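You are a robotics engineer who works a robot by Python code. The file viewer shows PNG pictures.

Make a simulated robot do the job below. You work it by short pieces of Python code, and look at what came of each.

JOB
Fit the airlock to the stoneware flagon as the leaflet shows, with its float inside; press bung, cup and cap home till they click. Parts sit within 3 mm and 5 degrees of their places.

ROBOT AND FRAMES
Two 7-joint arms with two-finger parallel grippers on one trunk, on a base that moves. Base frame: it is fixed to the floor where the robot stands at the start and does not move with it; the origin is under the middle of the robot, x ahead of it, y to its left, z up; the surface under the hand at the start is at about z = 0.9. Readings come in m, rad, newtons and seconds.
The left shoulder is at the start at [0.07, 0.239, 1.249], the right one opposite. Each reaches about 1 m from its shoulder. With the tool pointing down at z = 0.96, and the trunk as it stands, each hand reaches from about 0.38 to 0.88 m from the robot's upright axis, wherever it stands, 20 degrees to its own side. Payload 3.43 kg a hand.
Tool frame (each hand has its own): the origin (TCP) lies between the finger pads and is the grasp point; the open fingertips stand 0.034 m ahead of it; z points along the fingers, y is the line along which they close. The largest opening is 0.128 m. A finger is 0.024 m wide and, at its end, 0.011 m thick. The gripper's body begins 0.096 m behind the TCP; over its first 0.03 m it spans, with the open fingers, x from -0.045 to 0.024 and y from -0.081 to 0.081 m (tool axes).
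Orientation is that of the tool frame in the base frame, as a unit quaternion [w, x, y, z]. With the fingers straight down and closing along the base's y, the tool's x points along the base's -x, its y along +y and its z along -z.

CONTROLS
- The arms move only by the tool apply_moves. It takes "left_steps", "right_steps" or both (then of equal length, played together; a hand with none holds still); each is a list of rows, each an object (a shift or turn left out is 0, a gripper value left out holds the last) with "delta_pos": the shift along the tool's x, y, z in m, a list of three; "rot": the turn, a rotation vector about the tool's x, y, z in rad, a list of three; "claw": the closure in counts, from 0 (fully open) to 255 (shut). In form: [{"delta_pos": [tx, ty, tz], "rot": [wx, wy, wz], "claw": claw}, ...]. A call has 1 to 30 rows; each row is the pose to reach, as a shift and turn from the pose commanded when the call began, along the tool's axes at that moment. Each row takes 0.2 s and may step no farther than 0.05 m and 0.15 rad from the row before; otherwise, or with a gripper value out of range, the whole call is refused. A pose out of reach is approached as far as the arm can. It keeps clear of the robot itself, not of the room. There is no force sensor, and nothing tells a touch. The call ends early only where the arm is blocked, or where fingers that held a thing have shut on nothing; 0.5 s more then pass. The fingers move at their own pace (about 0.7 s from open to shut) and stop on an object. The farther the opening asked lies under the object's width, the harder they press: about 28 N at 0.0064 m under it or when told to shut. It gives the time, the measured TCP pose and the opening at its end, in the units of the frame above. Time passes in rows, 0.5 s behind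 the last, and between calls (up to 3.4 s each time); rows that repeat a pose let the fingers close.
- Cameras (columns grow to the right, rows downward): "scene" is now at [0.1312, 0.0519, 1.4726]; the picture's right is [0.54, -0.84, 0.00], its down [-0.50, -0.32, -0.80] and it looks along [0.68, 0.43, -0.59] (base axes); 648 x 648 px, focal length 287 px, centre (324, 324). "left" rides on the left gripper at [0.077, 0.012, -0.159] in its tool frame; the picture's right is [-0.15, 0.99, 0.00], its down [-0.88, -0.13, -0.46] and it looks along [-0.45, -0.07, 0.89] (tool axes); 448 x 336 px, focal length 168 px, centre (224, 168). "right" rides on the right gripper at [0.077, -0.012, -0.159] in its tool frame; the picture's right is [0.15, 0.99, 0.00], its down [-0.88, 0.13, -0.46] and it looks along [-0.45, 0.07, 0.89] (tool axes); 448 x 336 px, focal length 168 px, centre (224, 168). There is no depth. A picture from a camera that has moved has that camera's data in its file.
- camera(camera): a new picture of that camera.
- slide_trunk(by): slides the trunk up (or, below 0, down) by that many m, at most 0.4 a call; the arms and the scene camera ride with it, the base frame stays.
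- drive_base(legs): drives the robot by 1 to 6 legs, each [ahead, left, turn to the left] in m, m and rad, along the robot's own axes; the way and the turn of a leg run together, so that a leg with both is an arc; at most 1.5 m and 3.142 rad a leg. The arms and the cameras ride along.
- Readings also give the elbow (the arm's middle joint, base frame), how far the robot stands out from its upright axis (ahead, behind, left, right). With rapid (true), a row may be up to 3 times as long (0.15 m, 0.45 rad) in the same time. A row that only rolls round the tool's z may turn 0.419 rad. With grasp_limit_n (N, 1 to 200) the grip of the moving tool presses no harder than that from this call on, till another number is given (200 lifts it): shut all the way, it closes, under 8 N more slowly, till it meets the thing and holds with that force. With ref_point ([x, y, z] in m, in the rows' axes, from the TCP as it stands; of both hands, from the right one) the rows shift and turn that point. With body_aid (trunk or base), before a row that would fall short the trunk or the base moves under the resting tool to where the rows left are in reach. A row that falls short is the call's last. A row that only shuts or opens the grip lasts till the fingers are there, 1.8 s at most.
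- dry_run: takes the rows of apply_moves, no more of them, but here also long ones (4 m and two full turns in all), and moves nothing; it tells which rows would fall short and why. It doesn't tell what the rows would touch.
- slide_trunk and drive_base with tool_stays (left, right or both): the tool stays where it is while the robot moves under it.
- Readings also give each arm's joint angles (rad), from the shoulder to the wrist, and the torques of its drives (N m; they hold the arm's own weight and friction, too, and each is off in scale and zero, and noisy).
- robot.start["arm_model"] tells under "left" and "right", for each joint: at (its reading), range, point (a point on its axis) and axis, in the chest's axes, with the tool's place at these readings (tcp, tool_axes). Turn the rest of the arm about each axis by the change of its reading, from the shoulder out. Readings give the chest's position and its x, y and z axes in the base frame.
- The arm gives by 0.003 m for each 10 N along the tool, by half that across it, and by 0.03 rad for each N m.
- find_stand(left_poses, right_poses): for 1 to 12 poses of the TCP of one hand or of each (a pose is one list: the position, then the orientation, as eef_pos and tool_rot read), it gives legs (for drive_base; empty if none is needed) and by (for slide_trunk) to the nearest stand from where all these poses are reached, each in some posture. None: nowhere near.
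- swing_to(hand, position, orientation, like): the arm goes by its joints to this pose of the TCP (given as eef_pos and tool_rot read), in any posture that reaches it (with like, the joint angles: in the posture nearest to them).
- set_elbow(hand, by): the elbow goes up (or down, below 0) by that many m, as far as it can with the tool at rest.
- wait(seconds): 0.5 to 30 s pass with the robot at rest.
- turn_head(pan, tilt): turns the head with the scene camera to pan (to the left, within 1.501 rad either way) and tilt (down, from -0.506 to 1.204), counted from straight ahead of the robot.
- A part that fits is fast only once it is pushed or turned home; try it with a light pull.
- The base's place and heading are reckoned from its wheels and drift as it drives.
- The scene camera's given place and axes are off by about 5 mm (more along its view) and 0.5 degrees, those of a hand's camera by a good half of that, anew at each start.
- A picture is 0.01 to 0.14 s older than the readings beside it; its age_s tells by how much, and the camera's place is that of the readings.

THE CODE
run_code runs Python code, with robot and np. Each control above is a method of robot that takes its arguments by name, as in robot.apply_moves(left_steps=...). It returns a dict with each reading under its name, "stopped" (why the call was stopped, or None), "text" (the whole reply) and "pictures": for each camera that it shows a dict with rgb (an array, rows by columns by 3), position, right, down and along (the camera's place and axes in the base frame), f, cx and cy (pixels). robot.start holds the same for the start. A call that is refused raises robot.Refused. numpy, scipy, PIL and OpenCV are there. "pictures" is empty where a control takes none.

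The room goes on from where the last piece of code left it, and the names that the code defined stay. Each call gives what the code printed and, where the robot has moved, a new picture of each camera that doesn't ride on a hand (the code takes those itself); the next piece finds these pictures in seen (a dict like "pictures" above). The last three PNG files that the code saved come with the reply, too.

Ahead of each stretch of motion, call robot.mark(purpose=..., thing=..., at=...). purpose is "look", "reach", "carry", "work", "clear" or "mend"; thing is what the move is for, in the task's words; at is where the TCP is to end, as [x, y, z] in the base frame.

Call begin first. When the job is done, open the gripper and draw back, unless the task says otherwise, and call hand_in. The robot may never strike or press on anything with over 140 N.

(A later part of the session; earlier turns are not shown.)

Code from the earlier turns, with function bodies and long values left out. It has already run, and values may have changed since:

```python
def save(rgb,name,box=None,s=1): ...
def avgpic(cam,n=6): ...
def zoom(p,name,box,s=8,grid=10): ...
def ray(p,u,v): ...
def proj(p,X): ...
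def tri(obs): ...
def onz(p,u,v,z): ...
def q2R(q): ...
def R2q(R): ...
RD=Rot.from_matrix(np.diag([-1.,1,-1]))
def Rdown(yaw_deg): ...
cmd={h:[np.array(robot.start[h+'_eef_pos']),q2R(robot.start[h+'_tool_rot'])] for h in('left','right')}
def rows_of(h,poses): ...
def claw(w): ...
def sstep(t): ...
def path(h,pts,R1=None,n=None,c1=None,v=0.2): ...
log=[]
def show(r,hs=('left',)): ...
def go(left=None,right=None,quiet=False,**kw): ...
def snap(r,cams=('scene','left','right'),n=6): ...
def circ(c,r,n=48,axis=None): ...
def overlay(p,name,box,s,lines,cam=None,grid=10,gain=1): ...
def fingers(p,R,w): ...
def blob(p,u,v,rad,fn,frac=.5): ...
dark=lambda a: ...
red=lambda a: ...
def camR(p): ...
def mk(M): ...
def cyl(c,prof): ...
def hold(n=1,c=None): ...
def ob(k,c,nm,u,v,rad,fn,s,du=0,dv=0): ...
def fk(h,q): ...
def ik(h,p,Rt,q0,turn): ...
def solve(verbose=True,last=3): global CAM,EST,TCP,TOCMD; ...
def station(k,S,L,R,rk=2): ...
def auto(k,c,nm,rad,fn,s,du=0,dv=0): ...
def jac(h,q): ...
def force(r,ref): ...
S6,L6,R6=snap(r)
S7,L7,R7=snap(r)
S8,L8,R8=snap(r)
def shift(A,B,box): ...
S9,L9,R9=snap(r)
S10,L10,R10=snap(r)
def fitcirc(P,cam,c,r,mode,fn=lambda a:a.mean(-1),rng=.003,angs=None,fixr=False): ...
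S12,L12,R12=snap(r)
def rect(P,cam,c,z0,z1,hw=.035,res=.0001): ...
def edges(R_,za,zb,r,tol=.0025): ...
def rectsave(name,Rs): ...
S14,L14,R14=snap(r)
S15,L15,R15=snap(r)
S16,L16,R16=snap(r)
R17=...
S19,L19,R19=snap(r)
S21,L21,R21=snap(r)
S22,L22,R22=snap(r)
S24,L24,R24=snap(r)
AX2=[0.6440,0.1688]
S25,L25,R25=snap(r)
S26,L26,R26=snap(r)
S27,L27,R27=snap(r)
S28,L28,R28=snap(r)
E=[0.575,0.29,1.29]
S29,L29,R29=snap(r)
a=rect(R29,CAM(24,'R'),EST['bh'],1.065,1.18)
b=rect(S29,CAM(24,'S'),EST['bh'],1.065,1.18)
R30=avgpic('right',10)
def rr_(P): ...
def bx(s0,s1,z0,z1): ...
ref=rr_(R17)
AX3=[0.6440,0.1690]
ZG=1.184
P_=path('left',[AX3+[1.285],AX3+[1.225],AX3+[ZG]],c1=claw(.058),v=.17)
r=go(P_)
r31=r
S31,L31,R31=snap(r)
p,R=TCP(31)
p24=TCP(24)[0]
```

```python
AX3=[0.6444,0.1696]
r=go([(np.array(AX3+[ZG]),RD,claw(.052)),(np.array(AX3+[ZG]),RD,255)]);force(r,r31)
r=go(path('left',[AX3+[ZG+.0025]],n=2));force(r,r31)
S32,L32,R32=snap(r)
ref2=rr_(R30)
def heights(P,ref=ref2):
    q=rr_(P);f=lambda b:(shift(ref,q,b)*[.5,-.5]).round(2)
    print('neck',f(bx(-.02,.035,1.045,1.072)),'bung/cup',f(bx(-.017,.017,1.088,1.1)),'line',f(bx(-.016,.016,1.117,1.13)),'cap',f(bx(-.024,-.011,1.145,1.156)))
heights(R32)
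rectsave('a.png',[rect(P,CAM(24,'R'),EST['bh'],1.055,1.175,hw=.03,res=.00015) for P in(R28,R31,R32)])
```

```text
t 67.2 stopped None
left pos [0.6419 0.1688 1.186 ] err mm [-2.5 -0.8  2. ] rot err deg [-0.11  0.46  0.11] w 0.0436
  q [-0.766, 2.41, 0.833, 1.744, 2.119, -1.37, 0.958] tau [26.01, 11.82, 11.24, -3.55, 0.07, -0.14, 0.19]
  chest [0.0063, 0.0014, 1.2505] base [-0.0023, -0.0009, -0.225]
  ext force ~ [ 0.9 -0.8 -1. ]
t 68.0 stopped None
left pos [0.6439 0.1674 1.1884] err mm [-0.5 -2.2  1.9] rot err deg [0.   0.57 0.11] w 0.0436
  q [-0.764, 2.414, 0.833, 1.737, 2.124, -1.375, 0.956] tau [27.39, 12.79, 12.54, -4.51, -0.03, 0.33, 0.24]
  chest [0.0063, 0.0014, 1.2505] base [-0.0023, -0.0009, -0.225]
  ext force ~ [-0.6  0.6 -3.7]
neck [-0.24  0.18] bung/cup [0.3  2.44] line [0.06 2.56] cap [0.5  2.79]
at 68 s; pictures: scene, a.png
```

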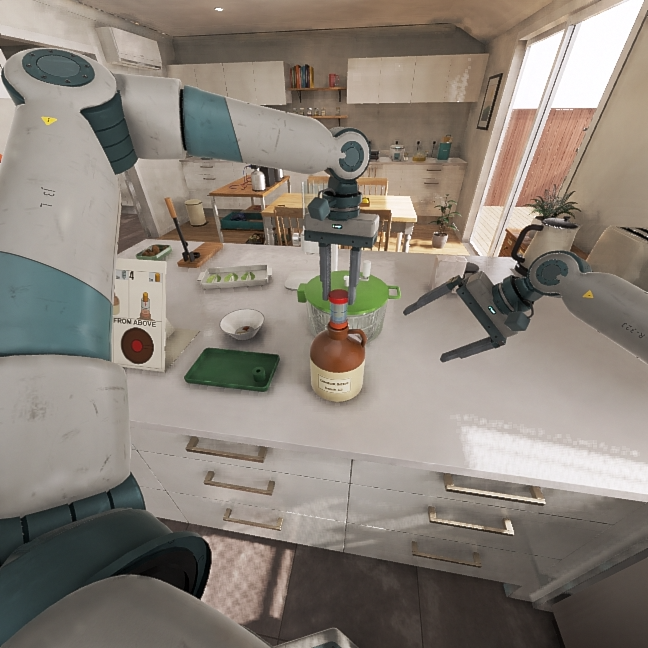

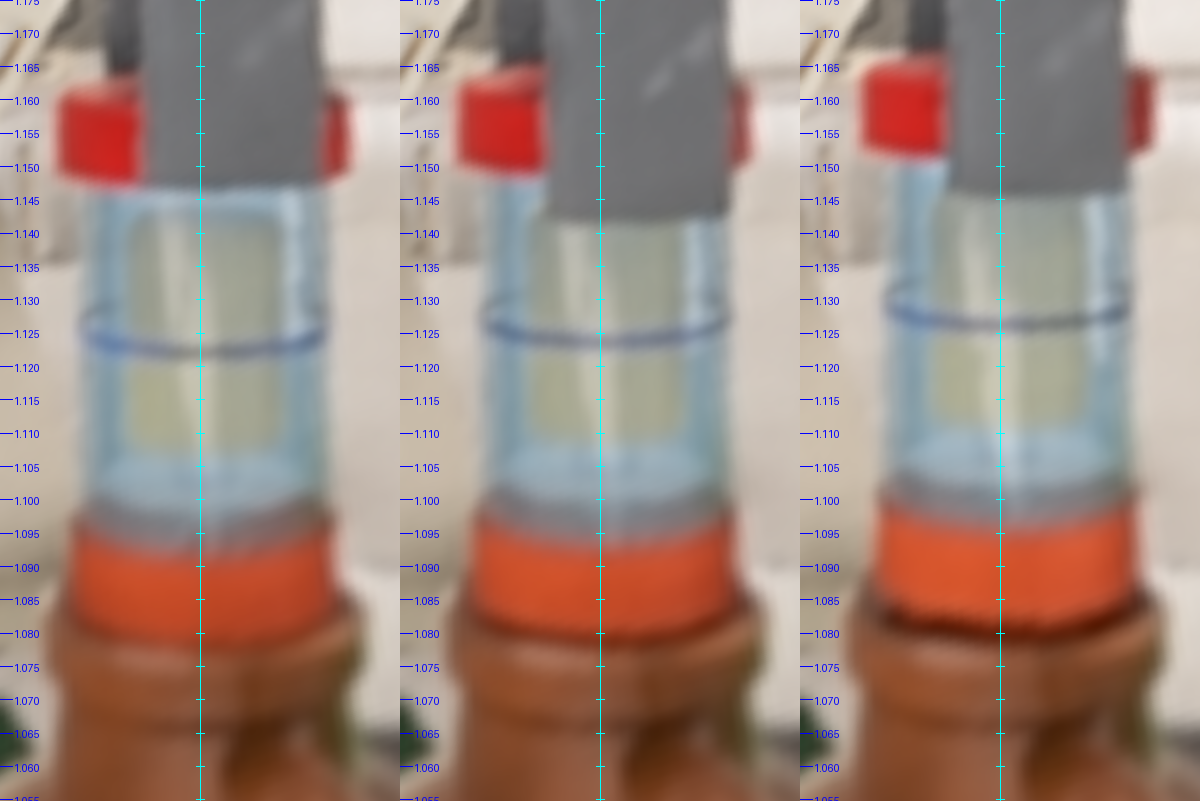

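```python
ZS=ZG-.0013
robot.mark(purpose='mend',thing='bung',at=AX3+[ZS-.008])
r=go(path('left',[AX3+[ZS+.021]],n=4));force(r,r31);r33=r
S33,L33,R33=snap(r)
a=rect(R33,CAM(24,'R'),EST['bh'],1.065,1.19);b=rect(S33,CAM(24,'S'),EST['bh'],1.065,1.19)
rectsave('a.png',[a,b])
for n,v in(('R',a),('S',b)):
    print(n,'| neck',edges(v,1.076,1.081,.024),'| bung',edges(v,1.111,1.116,.02),'| cup',edges(v,1.126,1.15,.019),'| cap',edges(v,1.172,1.179,.022))
```

```text
t 69.1 stopped None
left pos [0.6435 0.1682 1.205 ] err mm [-0.9 -1.4  1.3] rot err deg [-0.11  0.46  0.11] w 0.0436
  q [-0.744, 2.421, 0.84, 1.716, 2.143, -1.403, 0.942] tau [26.1, 12.97, 11.34, -4.72, 0.07, -0.16, 0.14]
  chest [0.0063, 0.0014, 1.2505] base [-0.0023, -0.0009, -0.225]
  ext force ~ [ 0.5 -0.9 -2. ]
R | neck centre 0.80 width 47.9 | bung centre 1.10 width 39.1 | cup centre 1.80 width 36.7 | cap centre 1.05 width 43.8
S | neck centre -1.70 width 49.5 | bung centre 0.75 width 41.2 | cup centre -0.45 width 39.0 | cap centre 1.05 width 46.2
at 69 s; pictures: scene, a.png
```

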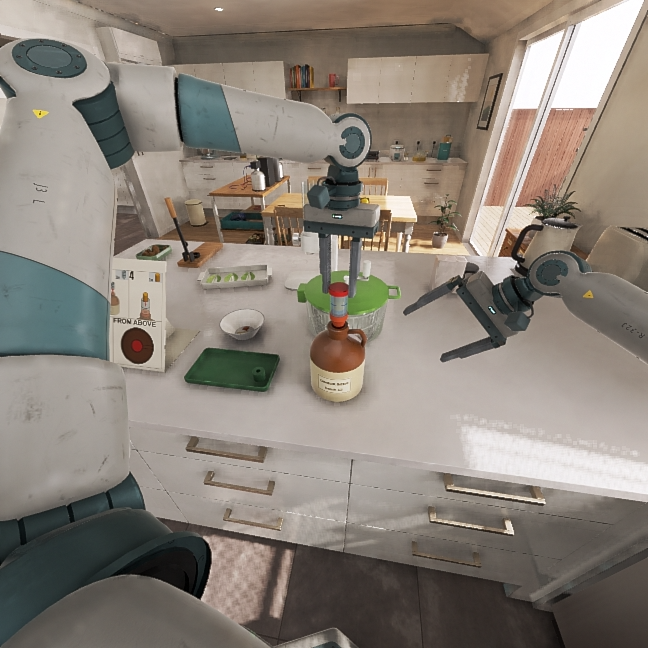

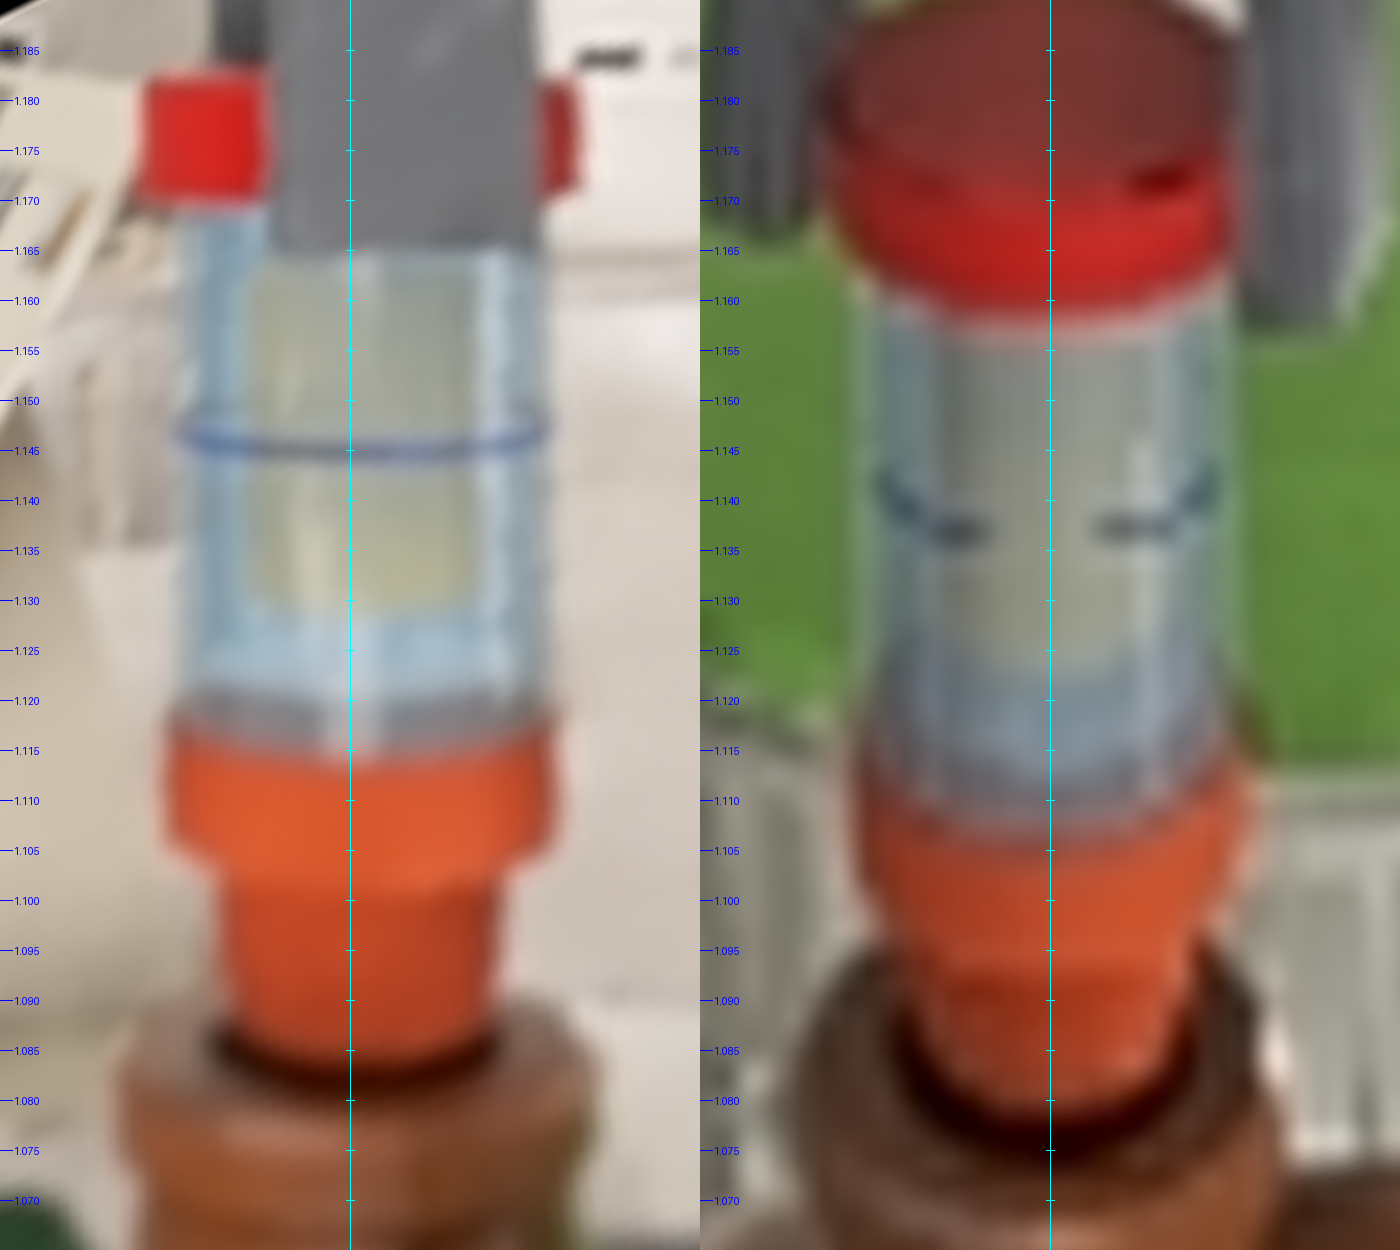

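```python
AX4=[0.6441,0.1697]
robot.mark(purpose='mend',thing='bung',at=AX4+[ZS-.008])
r=go(path('left',[AX4+[ZS+.012],AX4+[ZS-.008]],n=8));force(r,r33)
S34,L34,R34=snap(r);heights(R34)
rectsave('a.png',[rect(P,CAM(24,'R'),EST['bh'],1.055,1.175,hw=.03,res=.00015) for P in(R26,R31,R34)])
```

```text
t 70.9 stopped None
left pos [0.6426 0.1683 1.185 ] err mm [-1.5 -1.4 10.3] rot err deg [0.11 0.   0.  ] w 0.0436
  q [-0.778, 2.409, 0.841, 1.742, 2.107, -1.37, 0.963] tau [14.59, 11.82, 4.76, -2.29, 0.03, 0.92, 0.13]
  chest [0.003, -0.0003, 1.2507] base [-0.0023, -0.0009, -0.223]
  ext force ~ [-3.3  3.  23. ]
neck [ 0.7  -0.08] bung/cup [ 0.92 -1.34] line [ 1.11 -1.64] cap [ 1.11 -1.55]
at 71 s; pictures: scene, a.png
```

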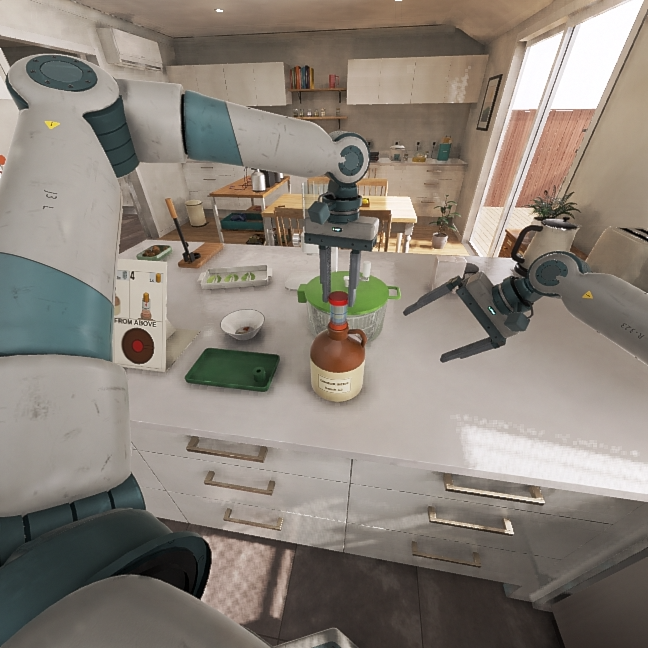

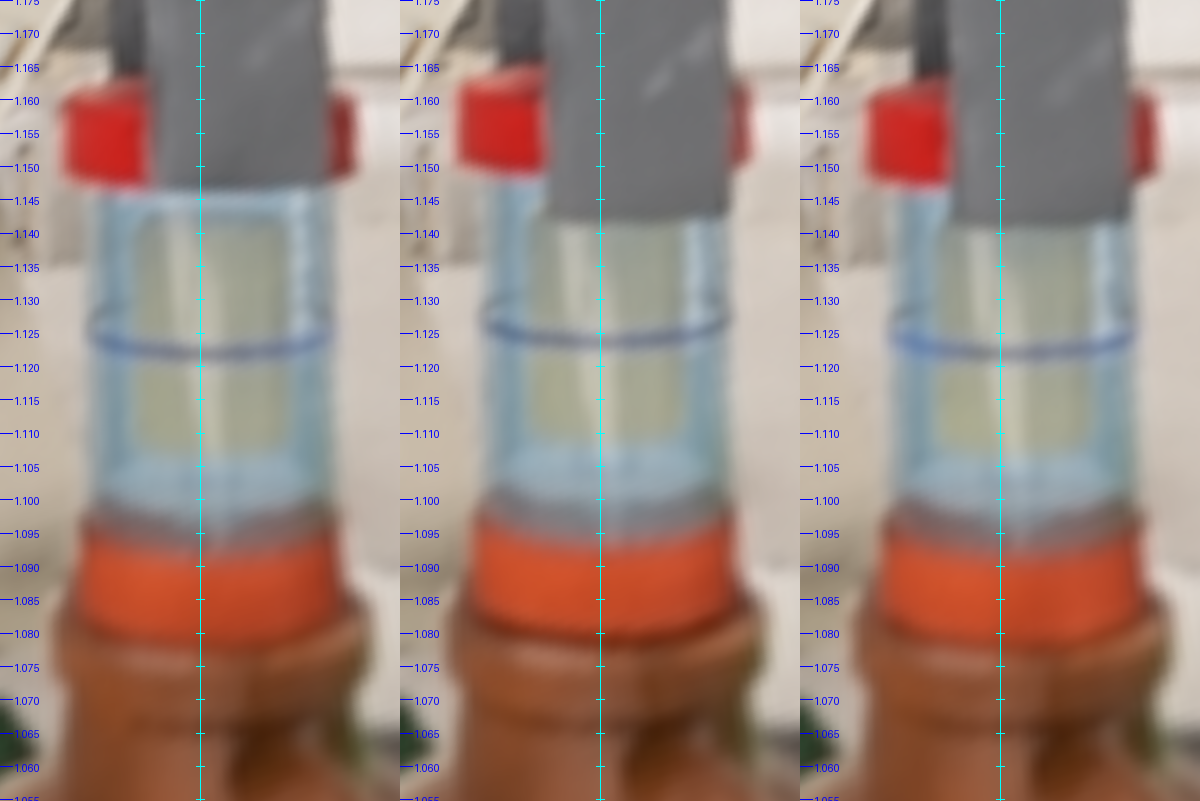

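```python
robot.mark(purpose='work',thing='bung, cup and cap (light pull)',at=AX4+[ZS+.0016])
r=go(path('left',[AX4+[ZS+.0016]],n=4));force(r,r33);rp=r
S35,L35,R35=snap(r)
r=go(path('left',[AX4+[ZS-.0005]],n=2));force(r,r33)
S36,L36,R36=snap(r)
heights(R35);heights(R36)
q=rr_(R35);up=-(shift(ref2,q,bx(-.016,.016,1.117,1.13))[1]-shift(ref2,q,bx(-.02,.035,1.045,1.072))[1])*.5
print('line vs loose state, under pull',up)
if up<-1.0:
    robot.mark(purpose='clear',thing='cap',at=E)
    r=go(hold(1,claw(.062)))
    S37,L37,R37=snap(r);heights(R37)
    rectsave('a.png',[rect(P,CAM(24,'R'),EST['bh'],1.055,1.175,hw=.03,res=.00015) for P in(R35,R36,R37)])
```

```text
t 72.1 stopped None
left pos [0.6434 0.1699 1.1855] err mm [-0.7  0.2  1.2] rot err deg [0.   0.34 0.11] w 0.0436
  q [-0.771, 2.407, 0.841, 1.742, 2.114, -1.375, 0.962] tau [26.73, 11.56, 11.82, -4.06, 0.0, 0.1, 0.21]
  chest [0.0057, -0.0001, 1.2496] base [-0.0022, -0.0009, -0.225]
  ext force ~ [-0.5  0.6 -0.2]
t 72.6 stopped None
left pos [0.6416 0.1683 1.1863] err mm [-2.5 -1.4  4.1] rot err deg [0.   0.23 0.11] w 0.0436
  q [-0.771, 2.407, 0.841, 1.744, 2.112, -1.374, 0.963] tau [25.86, 11.1, 10.23, -3.37, 0.07, -0.04, 0.12]
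  chest [0.0058, -0.0002, 1.2498] base [-0.0022, -0.0009, -0.225]
  ext force ~ [0.1 0.  2.7]
neck [-0.39  0.11] bung/cup [-0.11  0.71] line [-0.31  0.73] cap [0.07 0.92]
neck [-0.42  0.03] bung/cup [-0.88  0.12] line [-0.36  0.09] cap [-0.04  0.21]
line vs loose state, under pull 0.62
at 73 s; pictures: scene
```

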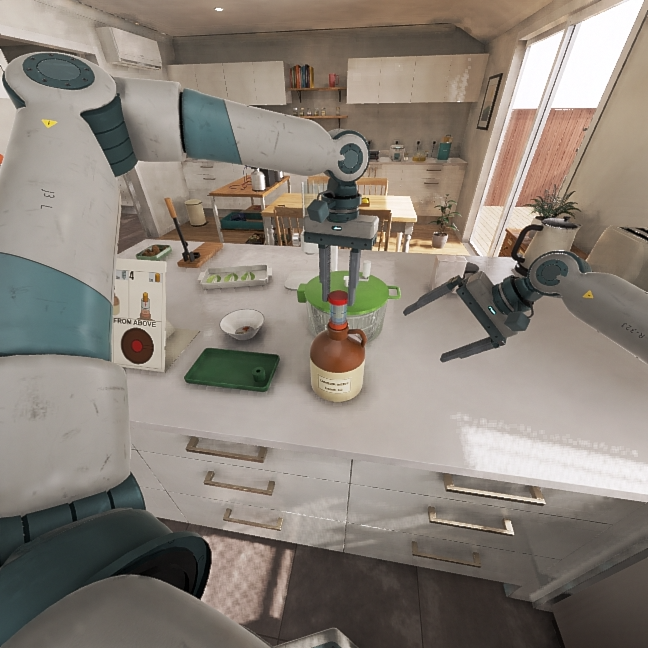

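```python
r10=rr_(R10)
for n,P in(('R6 12N',R6),('R7 26N',R7),('R8',R8),('R9',R9),('R12',R12)):
    q=rr_(P);f=lambda b:(shift(r10,q,b)*[.5,-.5]).round(2)
    print(n,'bung top corner rel neck',(f(bx(-.026,-.012,1.091,1.106))-f(bx(-.02,.035,1.045,1.068))).round(2))
r30=rr_(R30)
for n,P in(('R25 14N',R25),('R26 20N',R26),('R27',R27),('R28',R28),('R31',R31),('R34',R34),('R35',R35),('R36',R36)):
    q=rr_(P);f=lambda b:(shift(r30,q,b)*[.5,-.5]).round(2);nk=f(bx(-.02,.035,1.045,1.068))
    print(n,'rel neck: bung',(f(bx(-.026,.026,1.088,1.1))-nk).round(2),'cup',(f(bx(-.023,.023,1.115,1.132))-nk).round(2),'cap',(f(bx(-.024,-.011,1.145,1.156))-nk).round(2))
rectsave('a.png',[rect(P,CAM(24,'R'),EST['bh'],1.06,1.115,hw=.03,res=.0002) for P in(R6,R7,R9,R34,R36)])
```

```text
R6 12N bung top corner rel neck [-1.16 -0.35]
R7 26N bung top corner rel neck [-1.1  -0.26]
R8 bung top corner rel neck [-1.31 -0.4 ]
R9 bung top corner rel neck [-1.35 -0.24]
R12 bung top corner rel neck [0.12 0.29]
R25 14N rel neck: bung [-0.09 -0.96] cup [-0.08 -1.34] cap [ 0.26 -0.46]
R26 20N rel neck: bung [ 0.04 -1.18] cup [ 0.06 -1.5 ] cap [ 0.25 -1.52]
R27 rel neck: bung [-0.19 -1.13] cup [ 0.03 -1.35] cap [ 0.21 -1.27]
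R28 rel neck: bung [-0.22 -1.21] cup [ 0.09 -1.42] cap [ 0.3  -1.33]
R31 rel neck: bung [ 0.06 -0.07] cup [ 0.05 -0.03] cap [0.22 0.09]
R34 rel neck: bung [ 0.19 -1.19] cup [ 0.35 -1.56] cap [ 0.46 -1.51]
R35 rel neck: bung [0.18 0.59] cup [0.28 0.57] cap [0.55 0.79]
R36 rel neck: bung [0.04 0.11] cup [0.22 0.03] cap [0.48 0.16]
at 73 s; pictures: a.png
```

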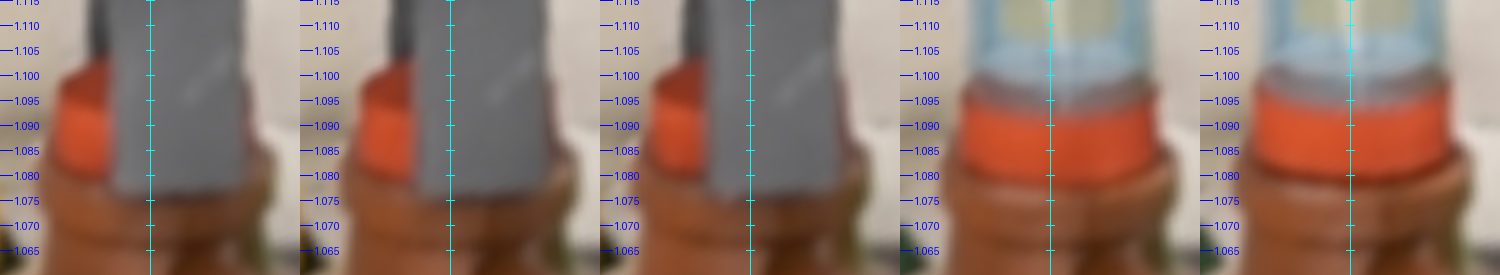

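```python
def rel(P):
    q=rr_(P);f=lambda b:(shift(r30,q,b)*[.5,-.5]).round(2);nk=f(bx(-.02,.035,1.045,1.068))
    o=[(f(b)-nk).round(2) for b in(bx(-.026,.026,1.088,1.1),bx(-.023,.023,1.115,1.132),bx(-.024,-.011,1.145,1.156))]
    print('  rel neck (x,z mm; seated z=-1.35): bung',o[0],'cup',o[1],'cap',o[2]);return o[1][1]
AX5=[0.6438,0.1696]
robot.mark(purpose='mend',thing='bung',at=AX5+[ZS-.0035])
r=go(path('left',[AX4+[ZS+.042]],n=5));r38=r
r=go(path('left',[AX5+[ZS+.02],AX5+[ZS]],n=7));force(r,r38)
S39,L39,R39=snap(r);rel(R39)
r=go(path('left',[AX5+[ZS-.0035]],n=4));force(r,r38)
S40,L40,R40=snap(r);rel(R40)
for n,P in(('L34',L34),('L35',L35),('L36',L36),('L39',L39),('L40',L40)): print(n,'flagon in left cam vs L31',shift(L31,P,(175,85,270,122)),'cap',shift(L32,P,(212,160,236,180)))
```

```text
t 74.1 stopped None
left pos [0.6411 0.1691 1.2275] err mm [-3.  -0.6  2.8] rot err deg [0.11 0.34 0.11] w 0.0436
  q [-0.723, 2.426, 0.857, 1.688, 2.166, -1.447, 0.929] tau [25.96, 13.45, 12.17, -4.7, 0.09, -0.07, 0.03]
  chest [0.0057, -0.0002, 1.2497] base [-0.0023, -0.0009, -0.225]
t 75.7 stopped None
left pos [0.6428 0.1697 1.1861] err mm [-1.   0.1  3.4] rot err deg [0.   0.34 0.11] w 0.0436
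  q [-0.773, 2.407, 0.843, 1.742, 2.112, -1.375, 0.962] tau [24.96, 11.21, 11.38, -4.39, -0.06, -0.07, -0.02]
  chest [0.0058, 0.0, 1.2498] base [-0.0023, -0.0009, -0.225]
  ext force ~ [-0.5 -0.7  2.2]
  rel neck (x,z mm; seated z=-1.35): bung [0.14 0.09] cup [0.22 0.19] cap [0.59 0.31]
t 76.7 stopped None
left pos [0.6411 0.1682 1.1848] err mm [-2.7 -1.4  5.6] rot err deg [0.   0.23 0.11] w 0.0436
  q [-0.775, 2.407, 0.841, 1.745, 2.108, -1.372, 0.965] tau [20.64, 12.22, 8.81, -4.22, -0.15, 0.07, 0.11]
  chest [0.0059, -0.001, 1.2498] base [-0.0023, -0.0009, -0.225]
  ext force ~ [-1.6 -0.5 10. ]
  rel neck (x,z mm; seated z=-1.35): bung [-0.22 -1.06] cup [-0.19 -1.14] cap [-0.04 -1.08]
L34 flagon in left cam vs L31 [-0.28 -0.24] cap [-0.11  0.01]
L35 flagon in left cam vs L31 [-0.17 -0.06] cap [0.05 0.06]
L36 flagon in left cam vs L31 [-0.19 -0.07] cap [0.1  0.05]
L39 flagon in left cam vs L31 [-0.23 -0.04] cap [0.04 0.04]
L40 flagon in left cam vs L31 [-0.28  0.06] cap [0.07 0.03]
at 77 s; pictures: scene
```

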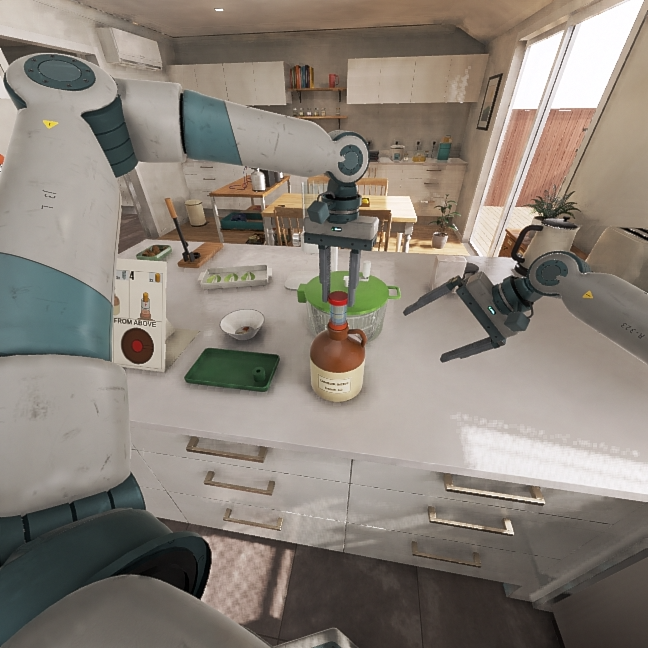

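```python
r=go(path('left',[AX5+[ZS-.0048]],n=2));force(r,r38)
S41,L41,R41=snap(r);rel(R41)
robot.mark(purpose='work',thing='bung, cup and cap (light pull)',at=AX5+[ZS+.0013])
r=go(path('left',[AX5+[ZS+.0013]],n=6));force(r,r38)
S42,L42,R42=snap(r);up=rel(R42)
r=go(path('left',[AX5+[ZS-.0004]],n=2));force(r,r38)
S43,L43,R43=snap(r);up=rel(R43)
```

```text
t 77.2 stopped None
left pos [0.641  0.1681 1.1848] err mm [-2.8 -1.5  6.9] rot err deg [0.11 0.11 0.11] w 0.0436
  q [-0.775, 2.407, 0.841, 1.745, 2.107, -1.37, 0.967] tau [19.63, 11.93, 7.63, -2.22, 0.22, 0.28, 0.14]
  chest [0.0055, -0.0009, 1.2499] base [-0.0023, -0.0009, -0.225]
  ext force ~ [-0.5  1.  14. ]
  rel neck (x,z mm; seated z=-1.35): bung [-0.08 -1.3 ] cup [-0.12 -1.36] cap [-0.06 -1.34]
t 78.7 stopped None
left pos [0.6419 0.1681 1.1871] err mm [-1.9 -1.5  3.1] rot err deg [0.11 0.46 0.11] w 0.0436
  q [-0.771, 2.409, 0.841, 1.742, 2.115, -1.375, 0.963] tau [25.17, 12.73, 11.34, -4.36, 0.03, 0.13, 0.12]
  chest [0.0064, 0.0005, 1.2496] base [-0.0023, -0.0009, -0.225]
  ext force ~ [-0.7  0.3  2.4]
  rel neck (x,z mm; seated z=-1.35): bung [-0.17  0.55] cup [-0.01  0.65] cap [0.32 0.77]
t 79.2 stopped None
left pos [0.6437 0.169  1.1858] err mm [-0.1 -0.6  3.5] rot err deg [0.   0.34 0.11] w 0.0436
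  q [-0.771, 2.407, 0.841, 1.744, 2.112, -1.374, 0.963] tau [24.97, 12.08, 10.66, -3.89, 0.11, 0.01, 0.07]
  chest [0.0065, 0.0005, 1.2497] base [-0.0023, -0.0009, -0.225]
  ext force ~ [-0.1 -0.1  3.5]
  rel neck (x,z mm; seated z=-1.35): bung [ 0.26 -0.04] cup [ 0.37 -0.04] cap [0.48 0.12]
at 79 s; pictures: scene
```

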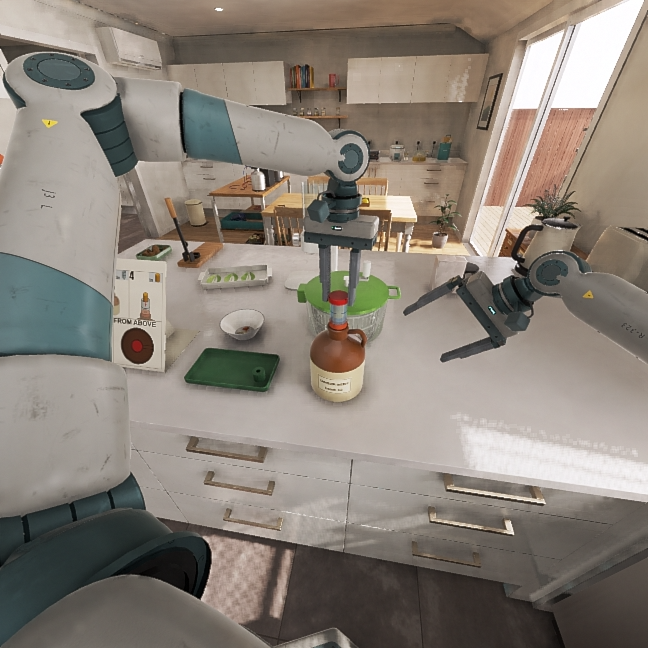

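```python
for rr,c in log:
    if 14<rr['time_s']<20 or 56<rr['time_s']:
        print(rr['time_s'],'cmd',c.round(4),'pos',rr['left_eef_pos'],'w',rr['left_gripper_width'],'tau',rr['left_joint torques'])
print(r['text'])
```

```text
14.5 cmd [0.6438 0.1685 1.149 ] pos [0.6419, 0.1688, 1.1509] w 0.0381 tau [26.14, 10.98, 11.77, -3.9, -0.06, 0.14, 0.21]
16.3 cmd [0.6438 0.1685 1.119 ] pos [0.6426, 0.1671, 1.1243] w 0.0381 tau [19.2, 12.02, 8.15, -1.72, 0.58, 0.04, 0.17]
17.1 cmd [0.6438 0.1685 1.114 ] pos [0.6425, 0.1671, 1.1242] w 0.0381 tau [13.11, 11.25, 4.41, -0.42, 0.58, 1.09, 0.15]
17.9 cmd [0.6438 0.1685 1.1245] pos [0.6427, 0.1677, 1.1246] w 0.038 tau [27.24, 10.34, 12.2, -3.69, 0.11, -0.15, 0.31]
18.5 cmd [0.6438 0.1685 1.126 ] pos [0.6427, 0.1677, 1.1246] w 0.038 tau [32.31, 10.4, 15.28, -4.75, 0.09, -0.53, 0.26]
57.1 cmd [0.644  0.1691 1.204 ] pos [0.6438, 0.1683, 1.206] w 0.0439 tau [25.2, 12.09, 11.42, -4.36, -0.09, -0.04, 0.2]
58.5 cmd [0.644  0.1688 1.183 ] pos [0.6418, 0.1691, 1.1904] w 0.0439 tau [18.01, 12.34, 7.01, -2.78, 0.18, 0.06, 0.06]
59.2 cmd [0.644  0.1688 1.1795] pos [0.6408, 0.1678, 1.1877] w 0.0439 tau [15.06, 11.87, 5.62, -2.45, 0.0, 0.73, 0.07]
60.2 cmd [0.644  0.1688 1.1885] pos [0.6411, 0.1678, 1.1877] w 0.0439 tau [27.96, 12.76, 11.77, -5.4, -0.46, 0.6, 0.12]
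60.7 cmd [0.644  0.1688 1.1902] pos [0.6412, 0.1679, 1.1877] w 0.0439 tau [29.7, 13.58, 13.55, -6.08, -0.35, 0.25, 0.11]
61.5 cmd [0.644  0.1688 1.1875] pos [0.6421, 0.1675, 1.1909] w 0.0638 tau [23.94, 12.97, 11.9, -3.95, 0.1, -0.06, 0.14]
63.4 cmd [0.575 0.29  1.29 ] pos [0.5741, 0.2882, 1.2906] w 0.1257 tau [17.93, 22.17, 11.09, -4.26, 0.15, -0.1, 0.11]
65.9 cmd [0.644 0.169 1.184] pos [0.6419, 0.1679, 1.1856] w 0.0597 tau [25.22, 11.8, 11.23, -4.02, 0.07, 0.13, 0.21]
67.2 cmd [0.6444 0.1696 1.184 ] pos [0.6419, 0.1688, 1.186] w 0.0436 tau [26.01, 11.82, 11.24, -3.55, 0.07, -0.14, 0.19]
68.0 cmd [0.6444 0.1696 1.1865] pos [0.6439, 0.1674, 1.1884] w 0.0436 tau [27.39, 12.79, 12.54, -4.51, -0.03, 0.33, 0.24]
69.1 cmd [0.6444 0.1696 1.2037] pos [0.6435, 0.1682, 1.205] w 0.0436 tau [26.1, 12.97, 11.34, -4.72, 0.07, -0.16, 0.14]
70.9 cmd [0.6441 0.1697 1.1747] pos [0.6426, 0.1683, 1.185] w 0.0436 tau [14.59, 11.82, 4.76, -2.29, 0.03, 0.92, 0.13]
72.1 cmd [0.6441 0.1697 1.1843] pos [0.6434, 0.1699, 1.1855] w 0.0436 tau [26.73, 11.56, 11.82, -4.06, 0.0, 0.1, 0.21]
72.6 cmd [0.6441 0.1697 1.1822] pos [0.6416, 0.1683, 1.1863] w 0.0436 tau [25.86, 11.1, 10.23, -3.37, 0.07, -0.04, 0.12]
74.1 cmd [0.6441 0.1697 1.2247] pos [0.6411, 0.1691, 1.2275] w 0.0436 tau [25.96, 13.45, 12.17, -4.7, 0.09, -0.07, 0.03]
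75.7 cmd [0.6438 0.1696 1.1827] pos [0.6428, 0.1697, 1.1861] w 0.0436 tau [24.96, 11.21, 11.38, -4.39, -0.06, -0.07, -0.02]
76.7 cmd [0.6438 0.1696 1.1792] pos [0.6411, 0.1682, 1.1848] w 0.0436 tau [20.64, 12.22, 8.81, -4.22, -0.15, 0.07, 0.11]
77.2 cmd [0.6438 0.1696 1.1779] pos [0.641, 0.1681, 1.1848] w 0.0436 tau [19.63, 11.93, 7.63, -2.22, 0.22, 0.28, 0.14]
78.7 cmd [0.6438 0.1696 1.184 ] pos [0.6419, 0.1681, 1.1871] w 0.0436 tau [25.17, 12.73, 11.34, -4.36, 0.03, 0.13, 0.12]
79.2 cmd [0.6438 0.1696 1.1823] pos [0.6437, 0.169, 1.1858] w 0.0436 tau [24.97, 12.08, 10.66, -3.89, 0.11, 0.01, 0.07]
time_s: 79.2
left_eef_pos: [0.6437, 0.169, 1.1858]
left_tool_rot: [-0.003, -0.001, 1.0, 0.0]
left_gripper_width: 0.0436
left_joint angles: [-0.771, 2.407, 0.841, 1.744, 2.112, -1.374, 0.963]
left_joint torques: [24.97, 12.08, 10.66, -3.89, 0.11, 0.01, 0.07]
left_elbow: [0.4225, 0.4235, 1.4766]
right_eef_pos: [0.7003, -0.0427, 1.0859]
right_tool_rot: [0.04, 0.106, 0.928, 0.356]
right_gripper_width: 0.1279
right_joint angles: [1.447, 0.253, -1.312, 1.323, -1.361, 1.126, -2.154]
right_joint torques: [29.94, 0.89, 9.84, 2.42, 0.46, -0.72, 0.25]
right_elbow: [0.4098, -0.4154, 1.2073]
left joints allow a turn about the tool's z of: [4.014, -2.094]
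trunk travel left (down, up): [-0.73, 0.21]
robot x, y, heading: [-0.0023, -0.0009, -0.225]
stands out: [0.749, 0.299, 0.598, 0.395]
chest position: [0.0065, 0.0005, 1.2497]
chest axes: [[0.9753, -0.2208, -0.0045], [0.2208, 0.9753, -0.0011], [0.0047, 0.0001, 1.0]]
head pan, tilt: [0.567, 0.632]
at 79 s; pictures: none, as the robot has not moved
```

```python
robot.mark(purpose='mend',thing='bung',at=AX5+[ZS-.012])
r=go(path('left',[AX5+[ZS+.065]],n=5));r44=r
r=go(path('left',[AX5+[ZS-.002]],n=8));force(r,r44)
r=go(path('left',[[AX5[0]-.0003,AX5[1]+.0003,ZS-.012]],n=5));force(r,r44)
S45,L45,R45=snap(r);rel(R45)
print('cap slip in hand px',shift(L40,L45,(212,160,236,180)))
r=go(path('left',[AX5+[ZS-.003]],n=7));force(r,r44)
S46,L46,R46=snap(r);rel(R46)
r=go(hold(1,claw(.054)))
S47,L47,R47=snap(r);rel(R47)
station(47,S47,L47,R47);solve(False);p,R=TCP(47);print(p)
uv=fitcirc(L47,CAM(47,'L'),[p[0],p[1],1.1612],.022,'fall',red,angs=np.arange(-110,111,5))
rectsave('a.png',[rect(P,CAM(24,'R'),EST['bh'],1.055,1.175,hw=.03,res=.00015) for P in(R45,R46,R47)])
```

```text
t 80.7 stopped None
left pos [0.6422 0.1693 1.2499] err mm [-1.6 -0.3  2.2] rot err deg [0.   0.46 0.11] w 0.0436
  q [-0.698, 2.436, 0.866, 1.653, 2.192, -1.485, 0.911] tau [25.32, 13.52, 12.1, -5.45, 0.06, -0.15, 0.18]
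  chest [0.0064, 0.0004, 1.2496] base [-0.0023, -0.0009, -0.225]
t 82.6 stopped None
left pos [0.6429 0.1686 1.1861] err mm [-0.9 -1.   5.4] rot err deg [0.11 0.46 0.11] w 0.0436
  q [-0.773, 2.41, 0.836, 1.738, 2.115, -1.372, 0.958] tau [21.94, 12.27, 9.77, -3.82, -0.11, 0.55, 0.09]
  chest [0.0055, 0.0003, 1.2502] base [-0.0023, -0.0009, -0.225]
  ext force ~ [-2.   1.7  8.6]
t 83.6 stopped None
left pos [0.6428 0.1684 1.1846] err mm [-0.7 -1.5 13.9] rot err deg [ 0.11 -0.11  0.11] w 0.0436
  q [-0.773, 2.409, 0.833, 1.745, 2.107, -1.363, 0.963] tau [10.85, 11.02, 1.72, 0.8, 0.36, 0.31, 0.19]
  chest [0.0032, 0.0003, 1.2505] base [-0.0023, -0.0009, -0.223]
  ext force ~ [-0.1  1.4 31.8]
  rel neck (x,z mm; seated z=-1.35): bung [ 0.37 -1.27] cup [ 0.33 -1.55] cap [ 0.48 -1.57]
cap slip in hand px [-0.21 -0.09]
t 85.2 stopped None
left pos [0.6431 0.1684 1.1846] err mm [-0.7 -1.2  4.9] rot err deg [0.11 0.11 0.11] w 0.0436
  q [-0.77, 2.41, 0.833, 1.745, 2.112, -1.365, 0.963] tau [22.57, 11.47, 10.08, -2.7, 0.21, 0.28, 0.08]
  chest [0.0053, -0.0001, 1.2496] base [-0.0023, -0.0009, -0.225]
  ext force ~ [0.  1.5 7.8]
  rel neck (x,z mm; seated z=-1.35): bung [ 0.13 -1.21] cup [ 0.2 -1.4] cap [ 0.43 -1.33]
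t 85.8 stopped None
left pos [0.6431 0.1685 1.1812] err mm [-0.7 -1.1  1.5] rot err deg [0.   0.23 0.11] w 0.0537
  q [-0.77, 2.409, 0.831, 1.751, 2.11, -1.361, 0.965] tau [25.85, 11.47, 11.31, -4.16, 0.19, -0.13, 0.17]
  chest [0.0067, 0.0002, 1.2498] base [-0.0023, -0.0009, -0.225]
  rel neck (x,z mm; seated z=-1.35): bung [ 0.08 -1.4 ] cup [ 0.2 -1.4] cap [ 0.43 -1.43]
[0.64338922 0.169585   1.17894871]
fit [0.644  0.1697 1.1612] r 0.0209 mad mm 0.11 uv [223.46 158.33]
at 86 s; pictures: scene, a.png
```

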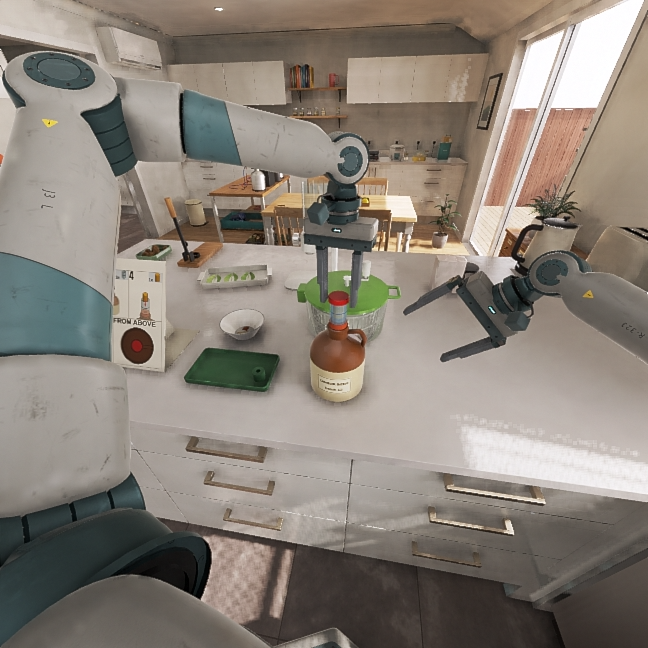

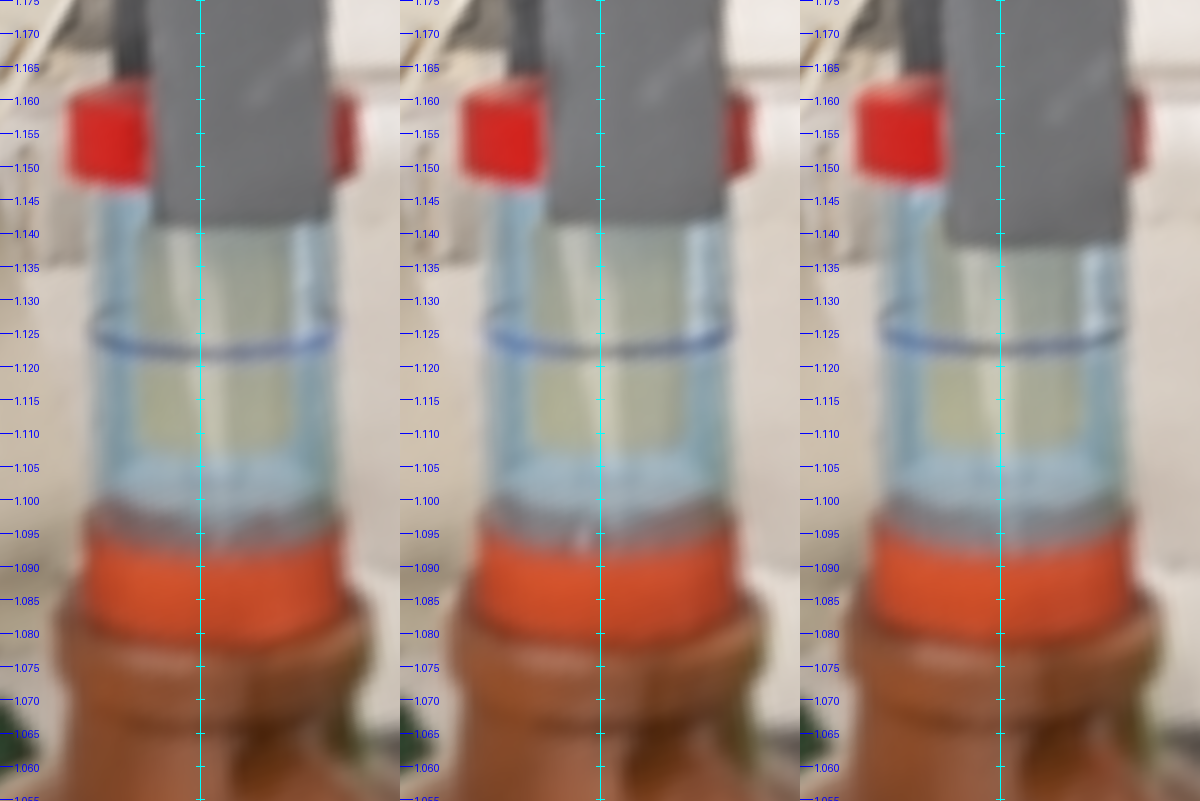

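```python
z0=cmd['left'][0][2]
robot.mark(purpose='work',thing='bung, cup and cap (light pull)',at=AX5+[z0+.0013])
r47=r
r=go(hold(1,255),grasp_limit_n=5);force(r,r47)
S48,L48,R48=snap(r);rel(R48)
r=go(path('left',[AX5+[z0+.0013]],n=3));force(r,r47)
S49,L49,R49=snap(r);up=rel(R49)
q0,q1=rr_(R48),rr_(R49)
print('finger vs neck',(shift(q0,q1,bx(-.006,.016,1.133,1.146))-shift(q0,q1,bx(-.02,.035,1.045,1.068)))*[.5,-.5])
if up<-1.1:
    r=go(hold(1,claw(.058)));force(r,r47)
    S50,L50,R50=snap(r);rel(R50)
    q0,q1=rr_(R47),rr_(R50)
    print('open finger vs neck',(shift(q0,q1,bx(-.006,.016,1.133,1.146))-shift(q0,q1,bx(-.02,.035,1.045,1.068)))*[.5,-.5])
    rectsave('a.png',[rect(P,CAM(24,'R'),EST['bh'],1.055,1.175,hw=.03,res=.00015) for P in(R48,R49,R50)])
```

```text
t 87.0 stopped None
left pos [0.6428 0.1688 1.1817] err mm [-1.  -0.8  2. ] rot err deg [-0.23  0.34  0.  ] w 0.0444
  q [-0.771, 2.407, 0.831, 1.749, 2.114, -1.363, 0.962] tau [26.29, 11.44, 11.17, -3.53, 0.01, -0.19, 0.18]
  chest [0.0064, 0.0001, 1.2499] base [-0.0023, -0.0009, -0.225]
  ext force ~ [-0.1 -0.5  0.1]
  rel neck (x,z mm; seated z=-1.35): bung [-0.07 -0.98] cup [-0.05 -1.04] cap [ 0.22 -1.04]
t 87.8 stopped None
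left pos [0.6426 0.168  1.1833] err mm [-1.2 -1.6  2.3] rot err deg [-0.23  0.34  0.  ] w 0.0444
  q [-0.77, 2.409, 0.831, 1.747, 2.115, -1.363, 0.962] tau [26.17, 12.77, 12.54, -4.6, 0.1, -0.14, 0.23]
  chest [0.0065, 0.0002, 1.2498] base [-0.0023, -0.0009, -0.225]
  ext force ~ [-0.2  0.3 -2.1]
  rel neck (x,z mm; seated z=-1.35): bung [-0.12 -0.81] cup [-0.1  -0.77] cap [ 0.22 -0.78]
finger vs neck [-0.06  0.18]
at 88 s; pictures: scene
```

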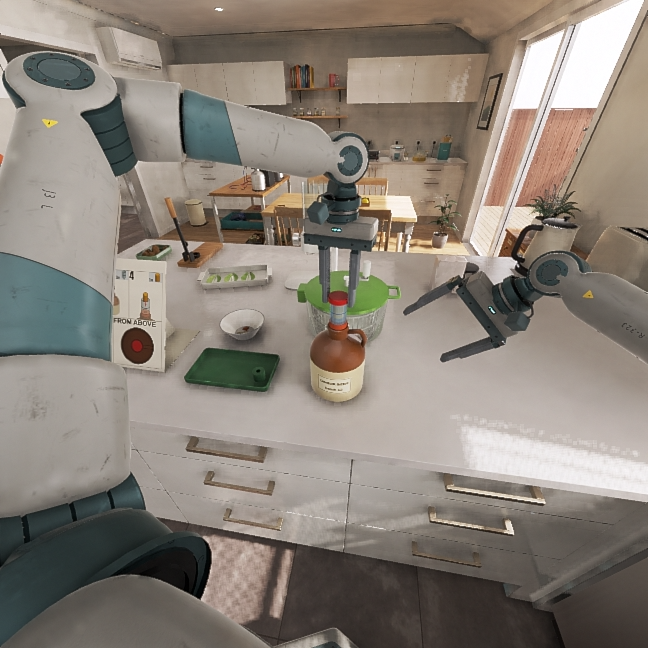

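```python
S50,L50,R50=snap(r,n=8);rel(R50)
rr=robot.camera(camera='right');print({k:rr[k] for k in rr if k in('time_s','left_eef_pos','left_joint torques','left_gripper_width')})
for n,P in(('47',R47),('48',R48),('49',R49),('50',R50)):
    q=rr_(P);q0=rr_(R47)
    print(n,'neck',shift(q0,q,bx(-.02,.035,1.045,1.068))*[.5,-.5],'cup',shift(q0,q,bx(-.023,.023,1.115,1.132))*[.5,-.5],'px flagon body',shift(R47,P,(215,28,290,115)),'spinner',shift(R47,P,(222,120,270,205)),'tray',shift(R47,P,(285,2,340,26)))
rectsave('a.png',[rect(P,CAM(24,'R'),EST['bh'],1.055,1.175,hw=.03,res=.00015) for P in(R47,R48,R49,R50)])
```

```text
rel neck (x,z mm; seated z=-1.35): bung [-0.14 -0.8 ] cup [-0.11 -0.75] cap [ 0.21 -0.77]
{}
47 neck [ 0. -0.] cup [-0.  0.] px flagon body [-0.  0.] spinner [-0. -0.] tray [-0.  0.]
48 neck [ 0.34 -0.26] cup [0.095 0.115] px flagon body [-0.03  0.21] spinner [-0.05  0.14] tray [-0.06  0.04]
49 neck [ 0.375 -0.23 ] cup [0.08 0.39] px flagon body [-0.07  0.19] spinner [-0.09  0.25] tray [-0.05  0.04]
50 neck [ 0.375 -0.23 ] cup [0.08  0.395] px flagon body [-0.07  0.19] spinner [-0.09  0.24] tray [-0.05  0.04]
at 88 s; pictures: a.png
```

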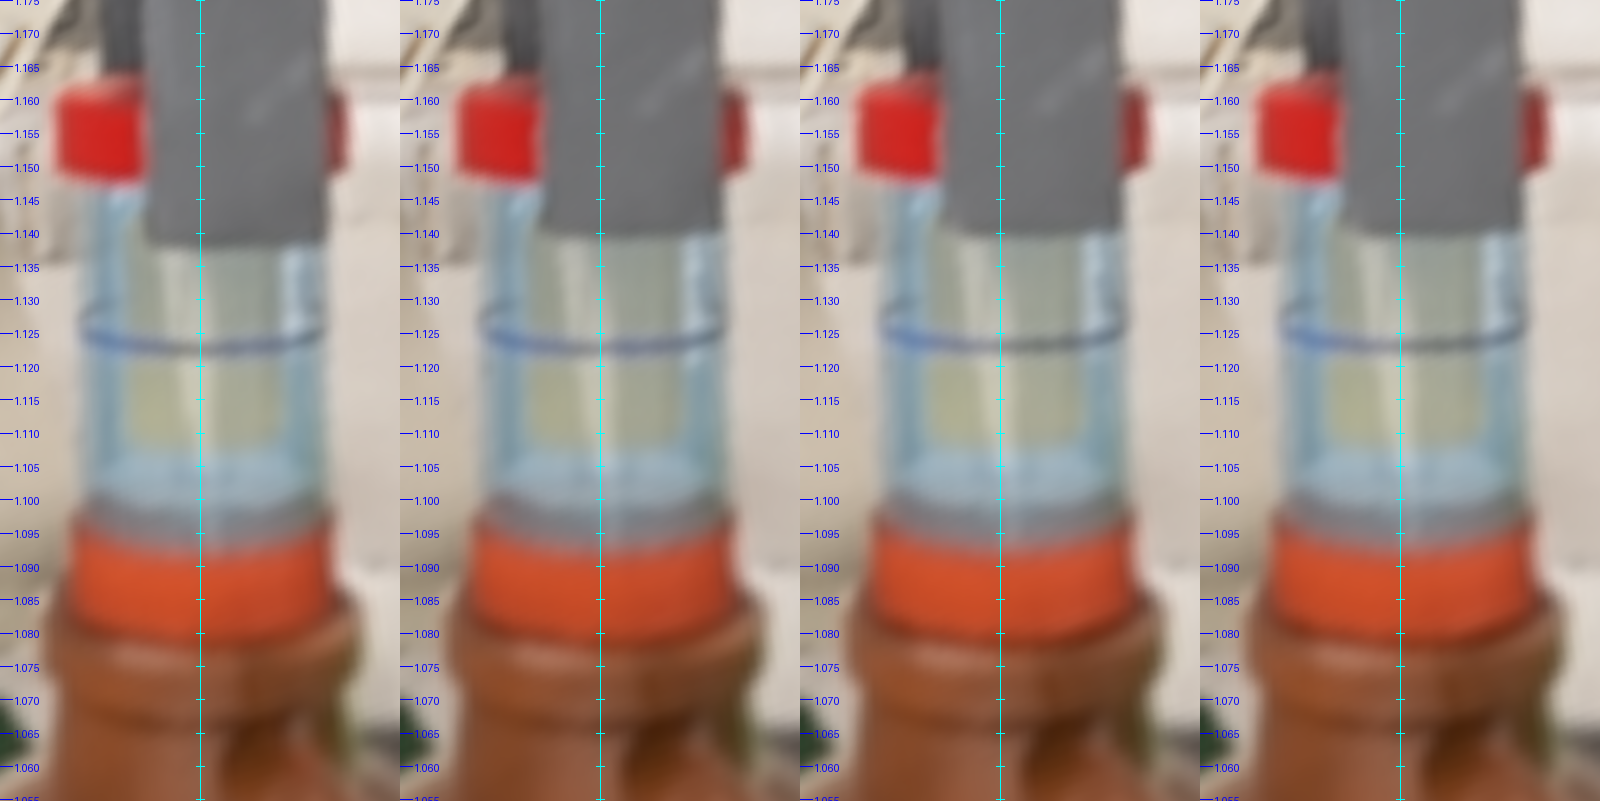

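```python
r=go(hold(1,claw(.058)),grasp_limit_n=200);force(r,r47)
S51,L51,R51=snap(r);rel(R51)
q0,q1=rr_(R47),rr_(R51)
print('open finger vs neck',(shift(q0,q1,bx(-.006,.016,1.133,1.146))-shift(q0,q1,bx(-.02,.035,1.045,1.068)))*[.5,-.5])
rectsave('a.png',[rect(P,CAM(24,'R'),EST['bh'],1.055,1.175,hw=.03,res=.00015) for P in(R47,R50,R51)])
```

```text
t 88.4 stopped None
left pos [0.6427 0.1683 1.1838] err mm [-1.1 -1.3  2.8] rot err deg [0.   0.   0.11] w 0.0583
  q [-0.768, 2.409, 0.831, 1.752, 2.11, -1.36, 0.965] tau [24.62, 12.74, 11.91, -4.21, -0.04, 0.1, 0.08]
  chest [0.0063, 0.0002, 1.2499] base [-0.0023, -0.0009, -0.225]
  ext force ~ [-1.2  0.8  0.9]
  rel neck (x,z mm; seated z=-1.35): bung [-0.14 -0.06] cup [-0.09 -0.04] cap [0.12 0.02]
open finger vs neck [-0.145  1.215]
at 88 s; pictures: scene, a.png
```

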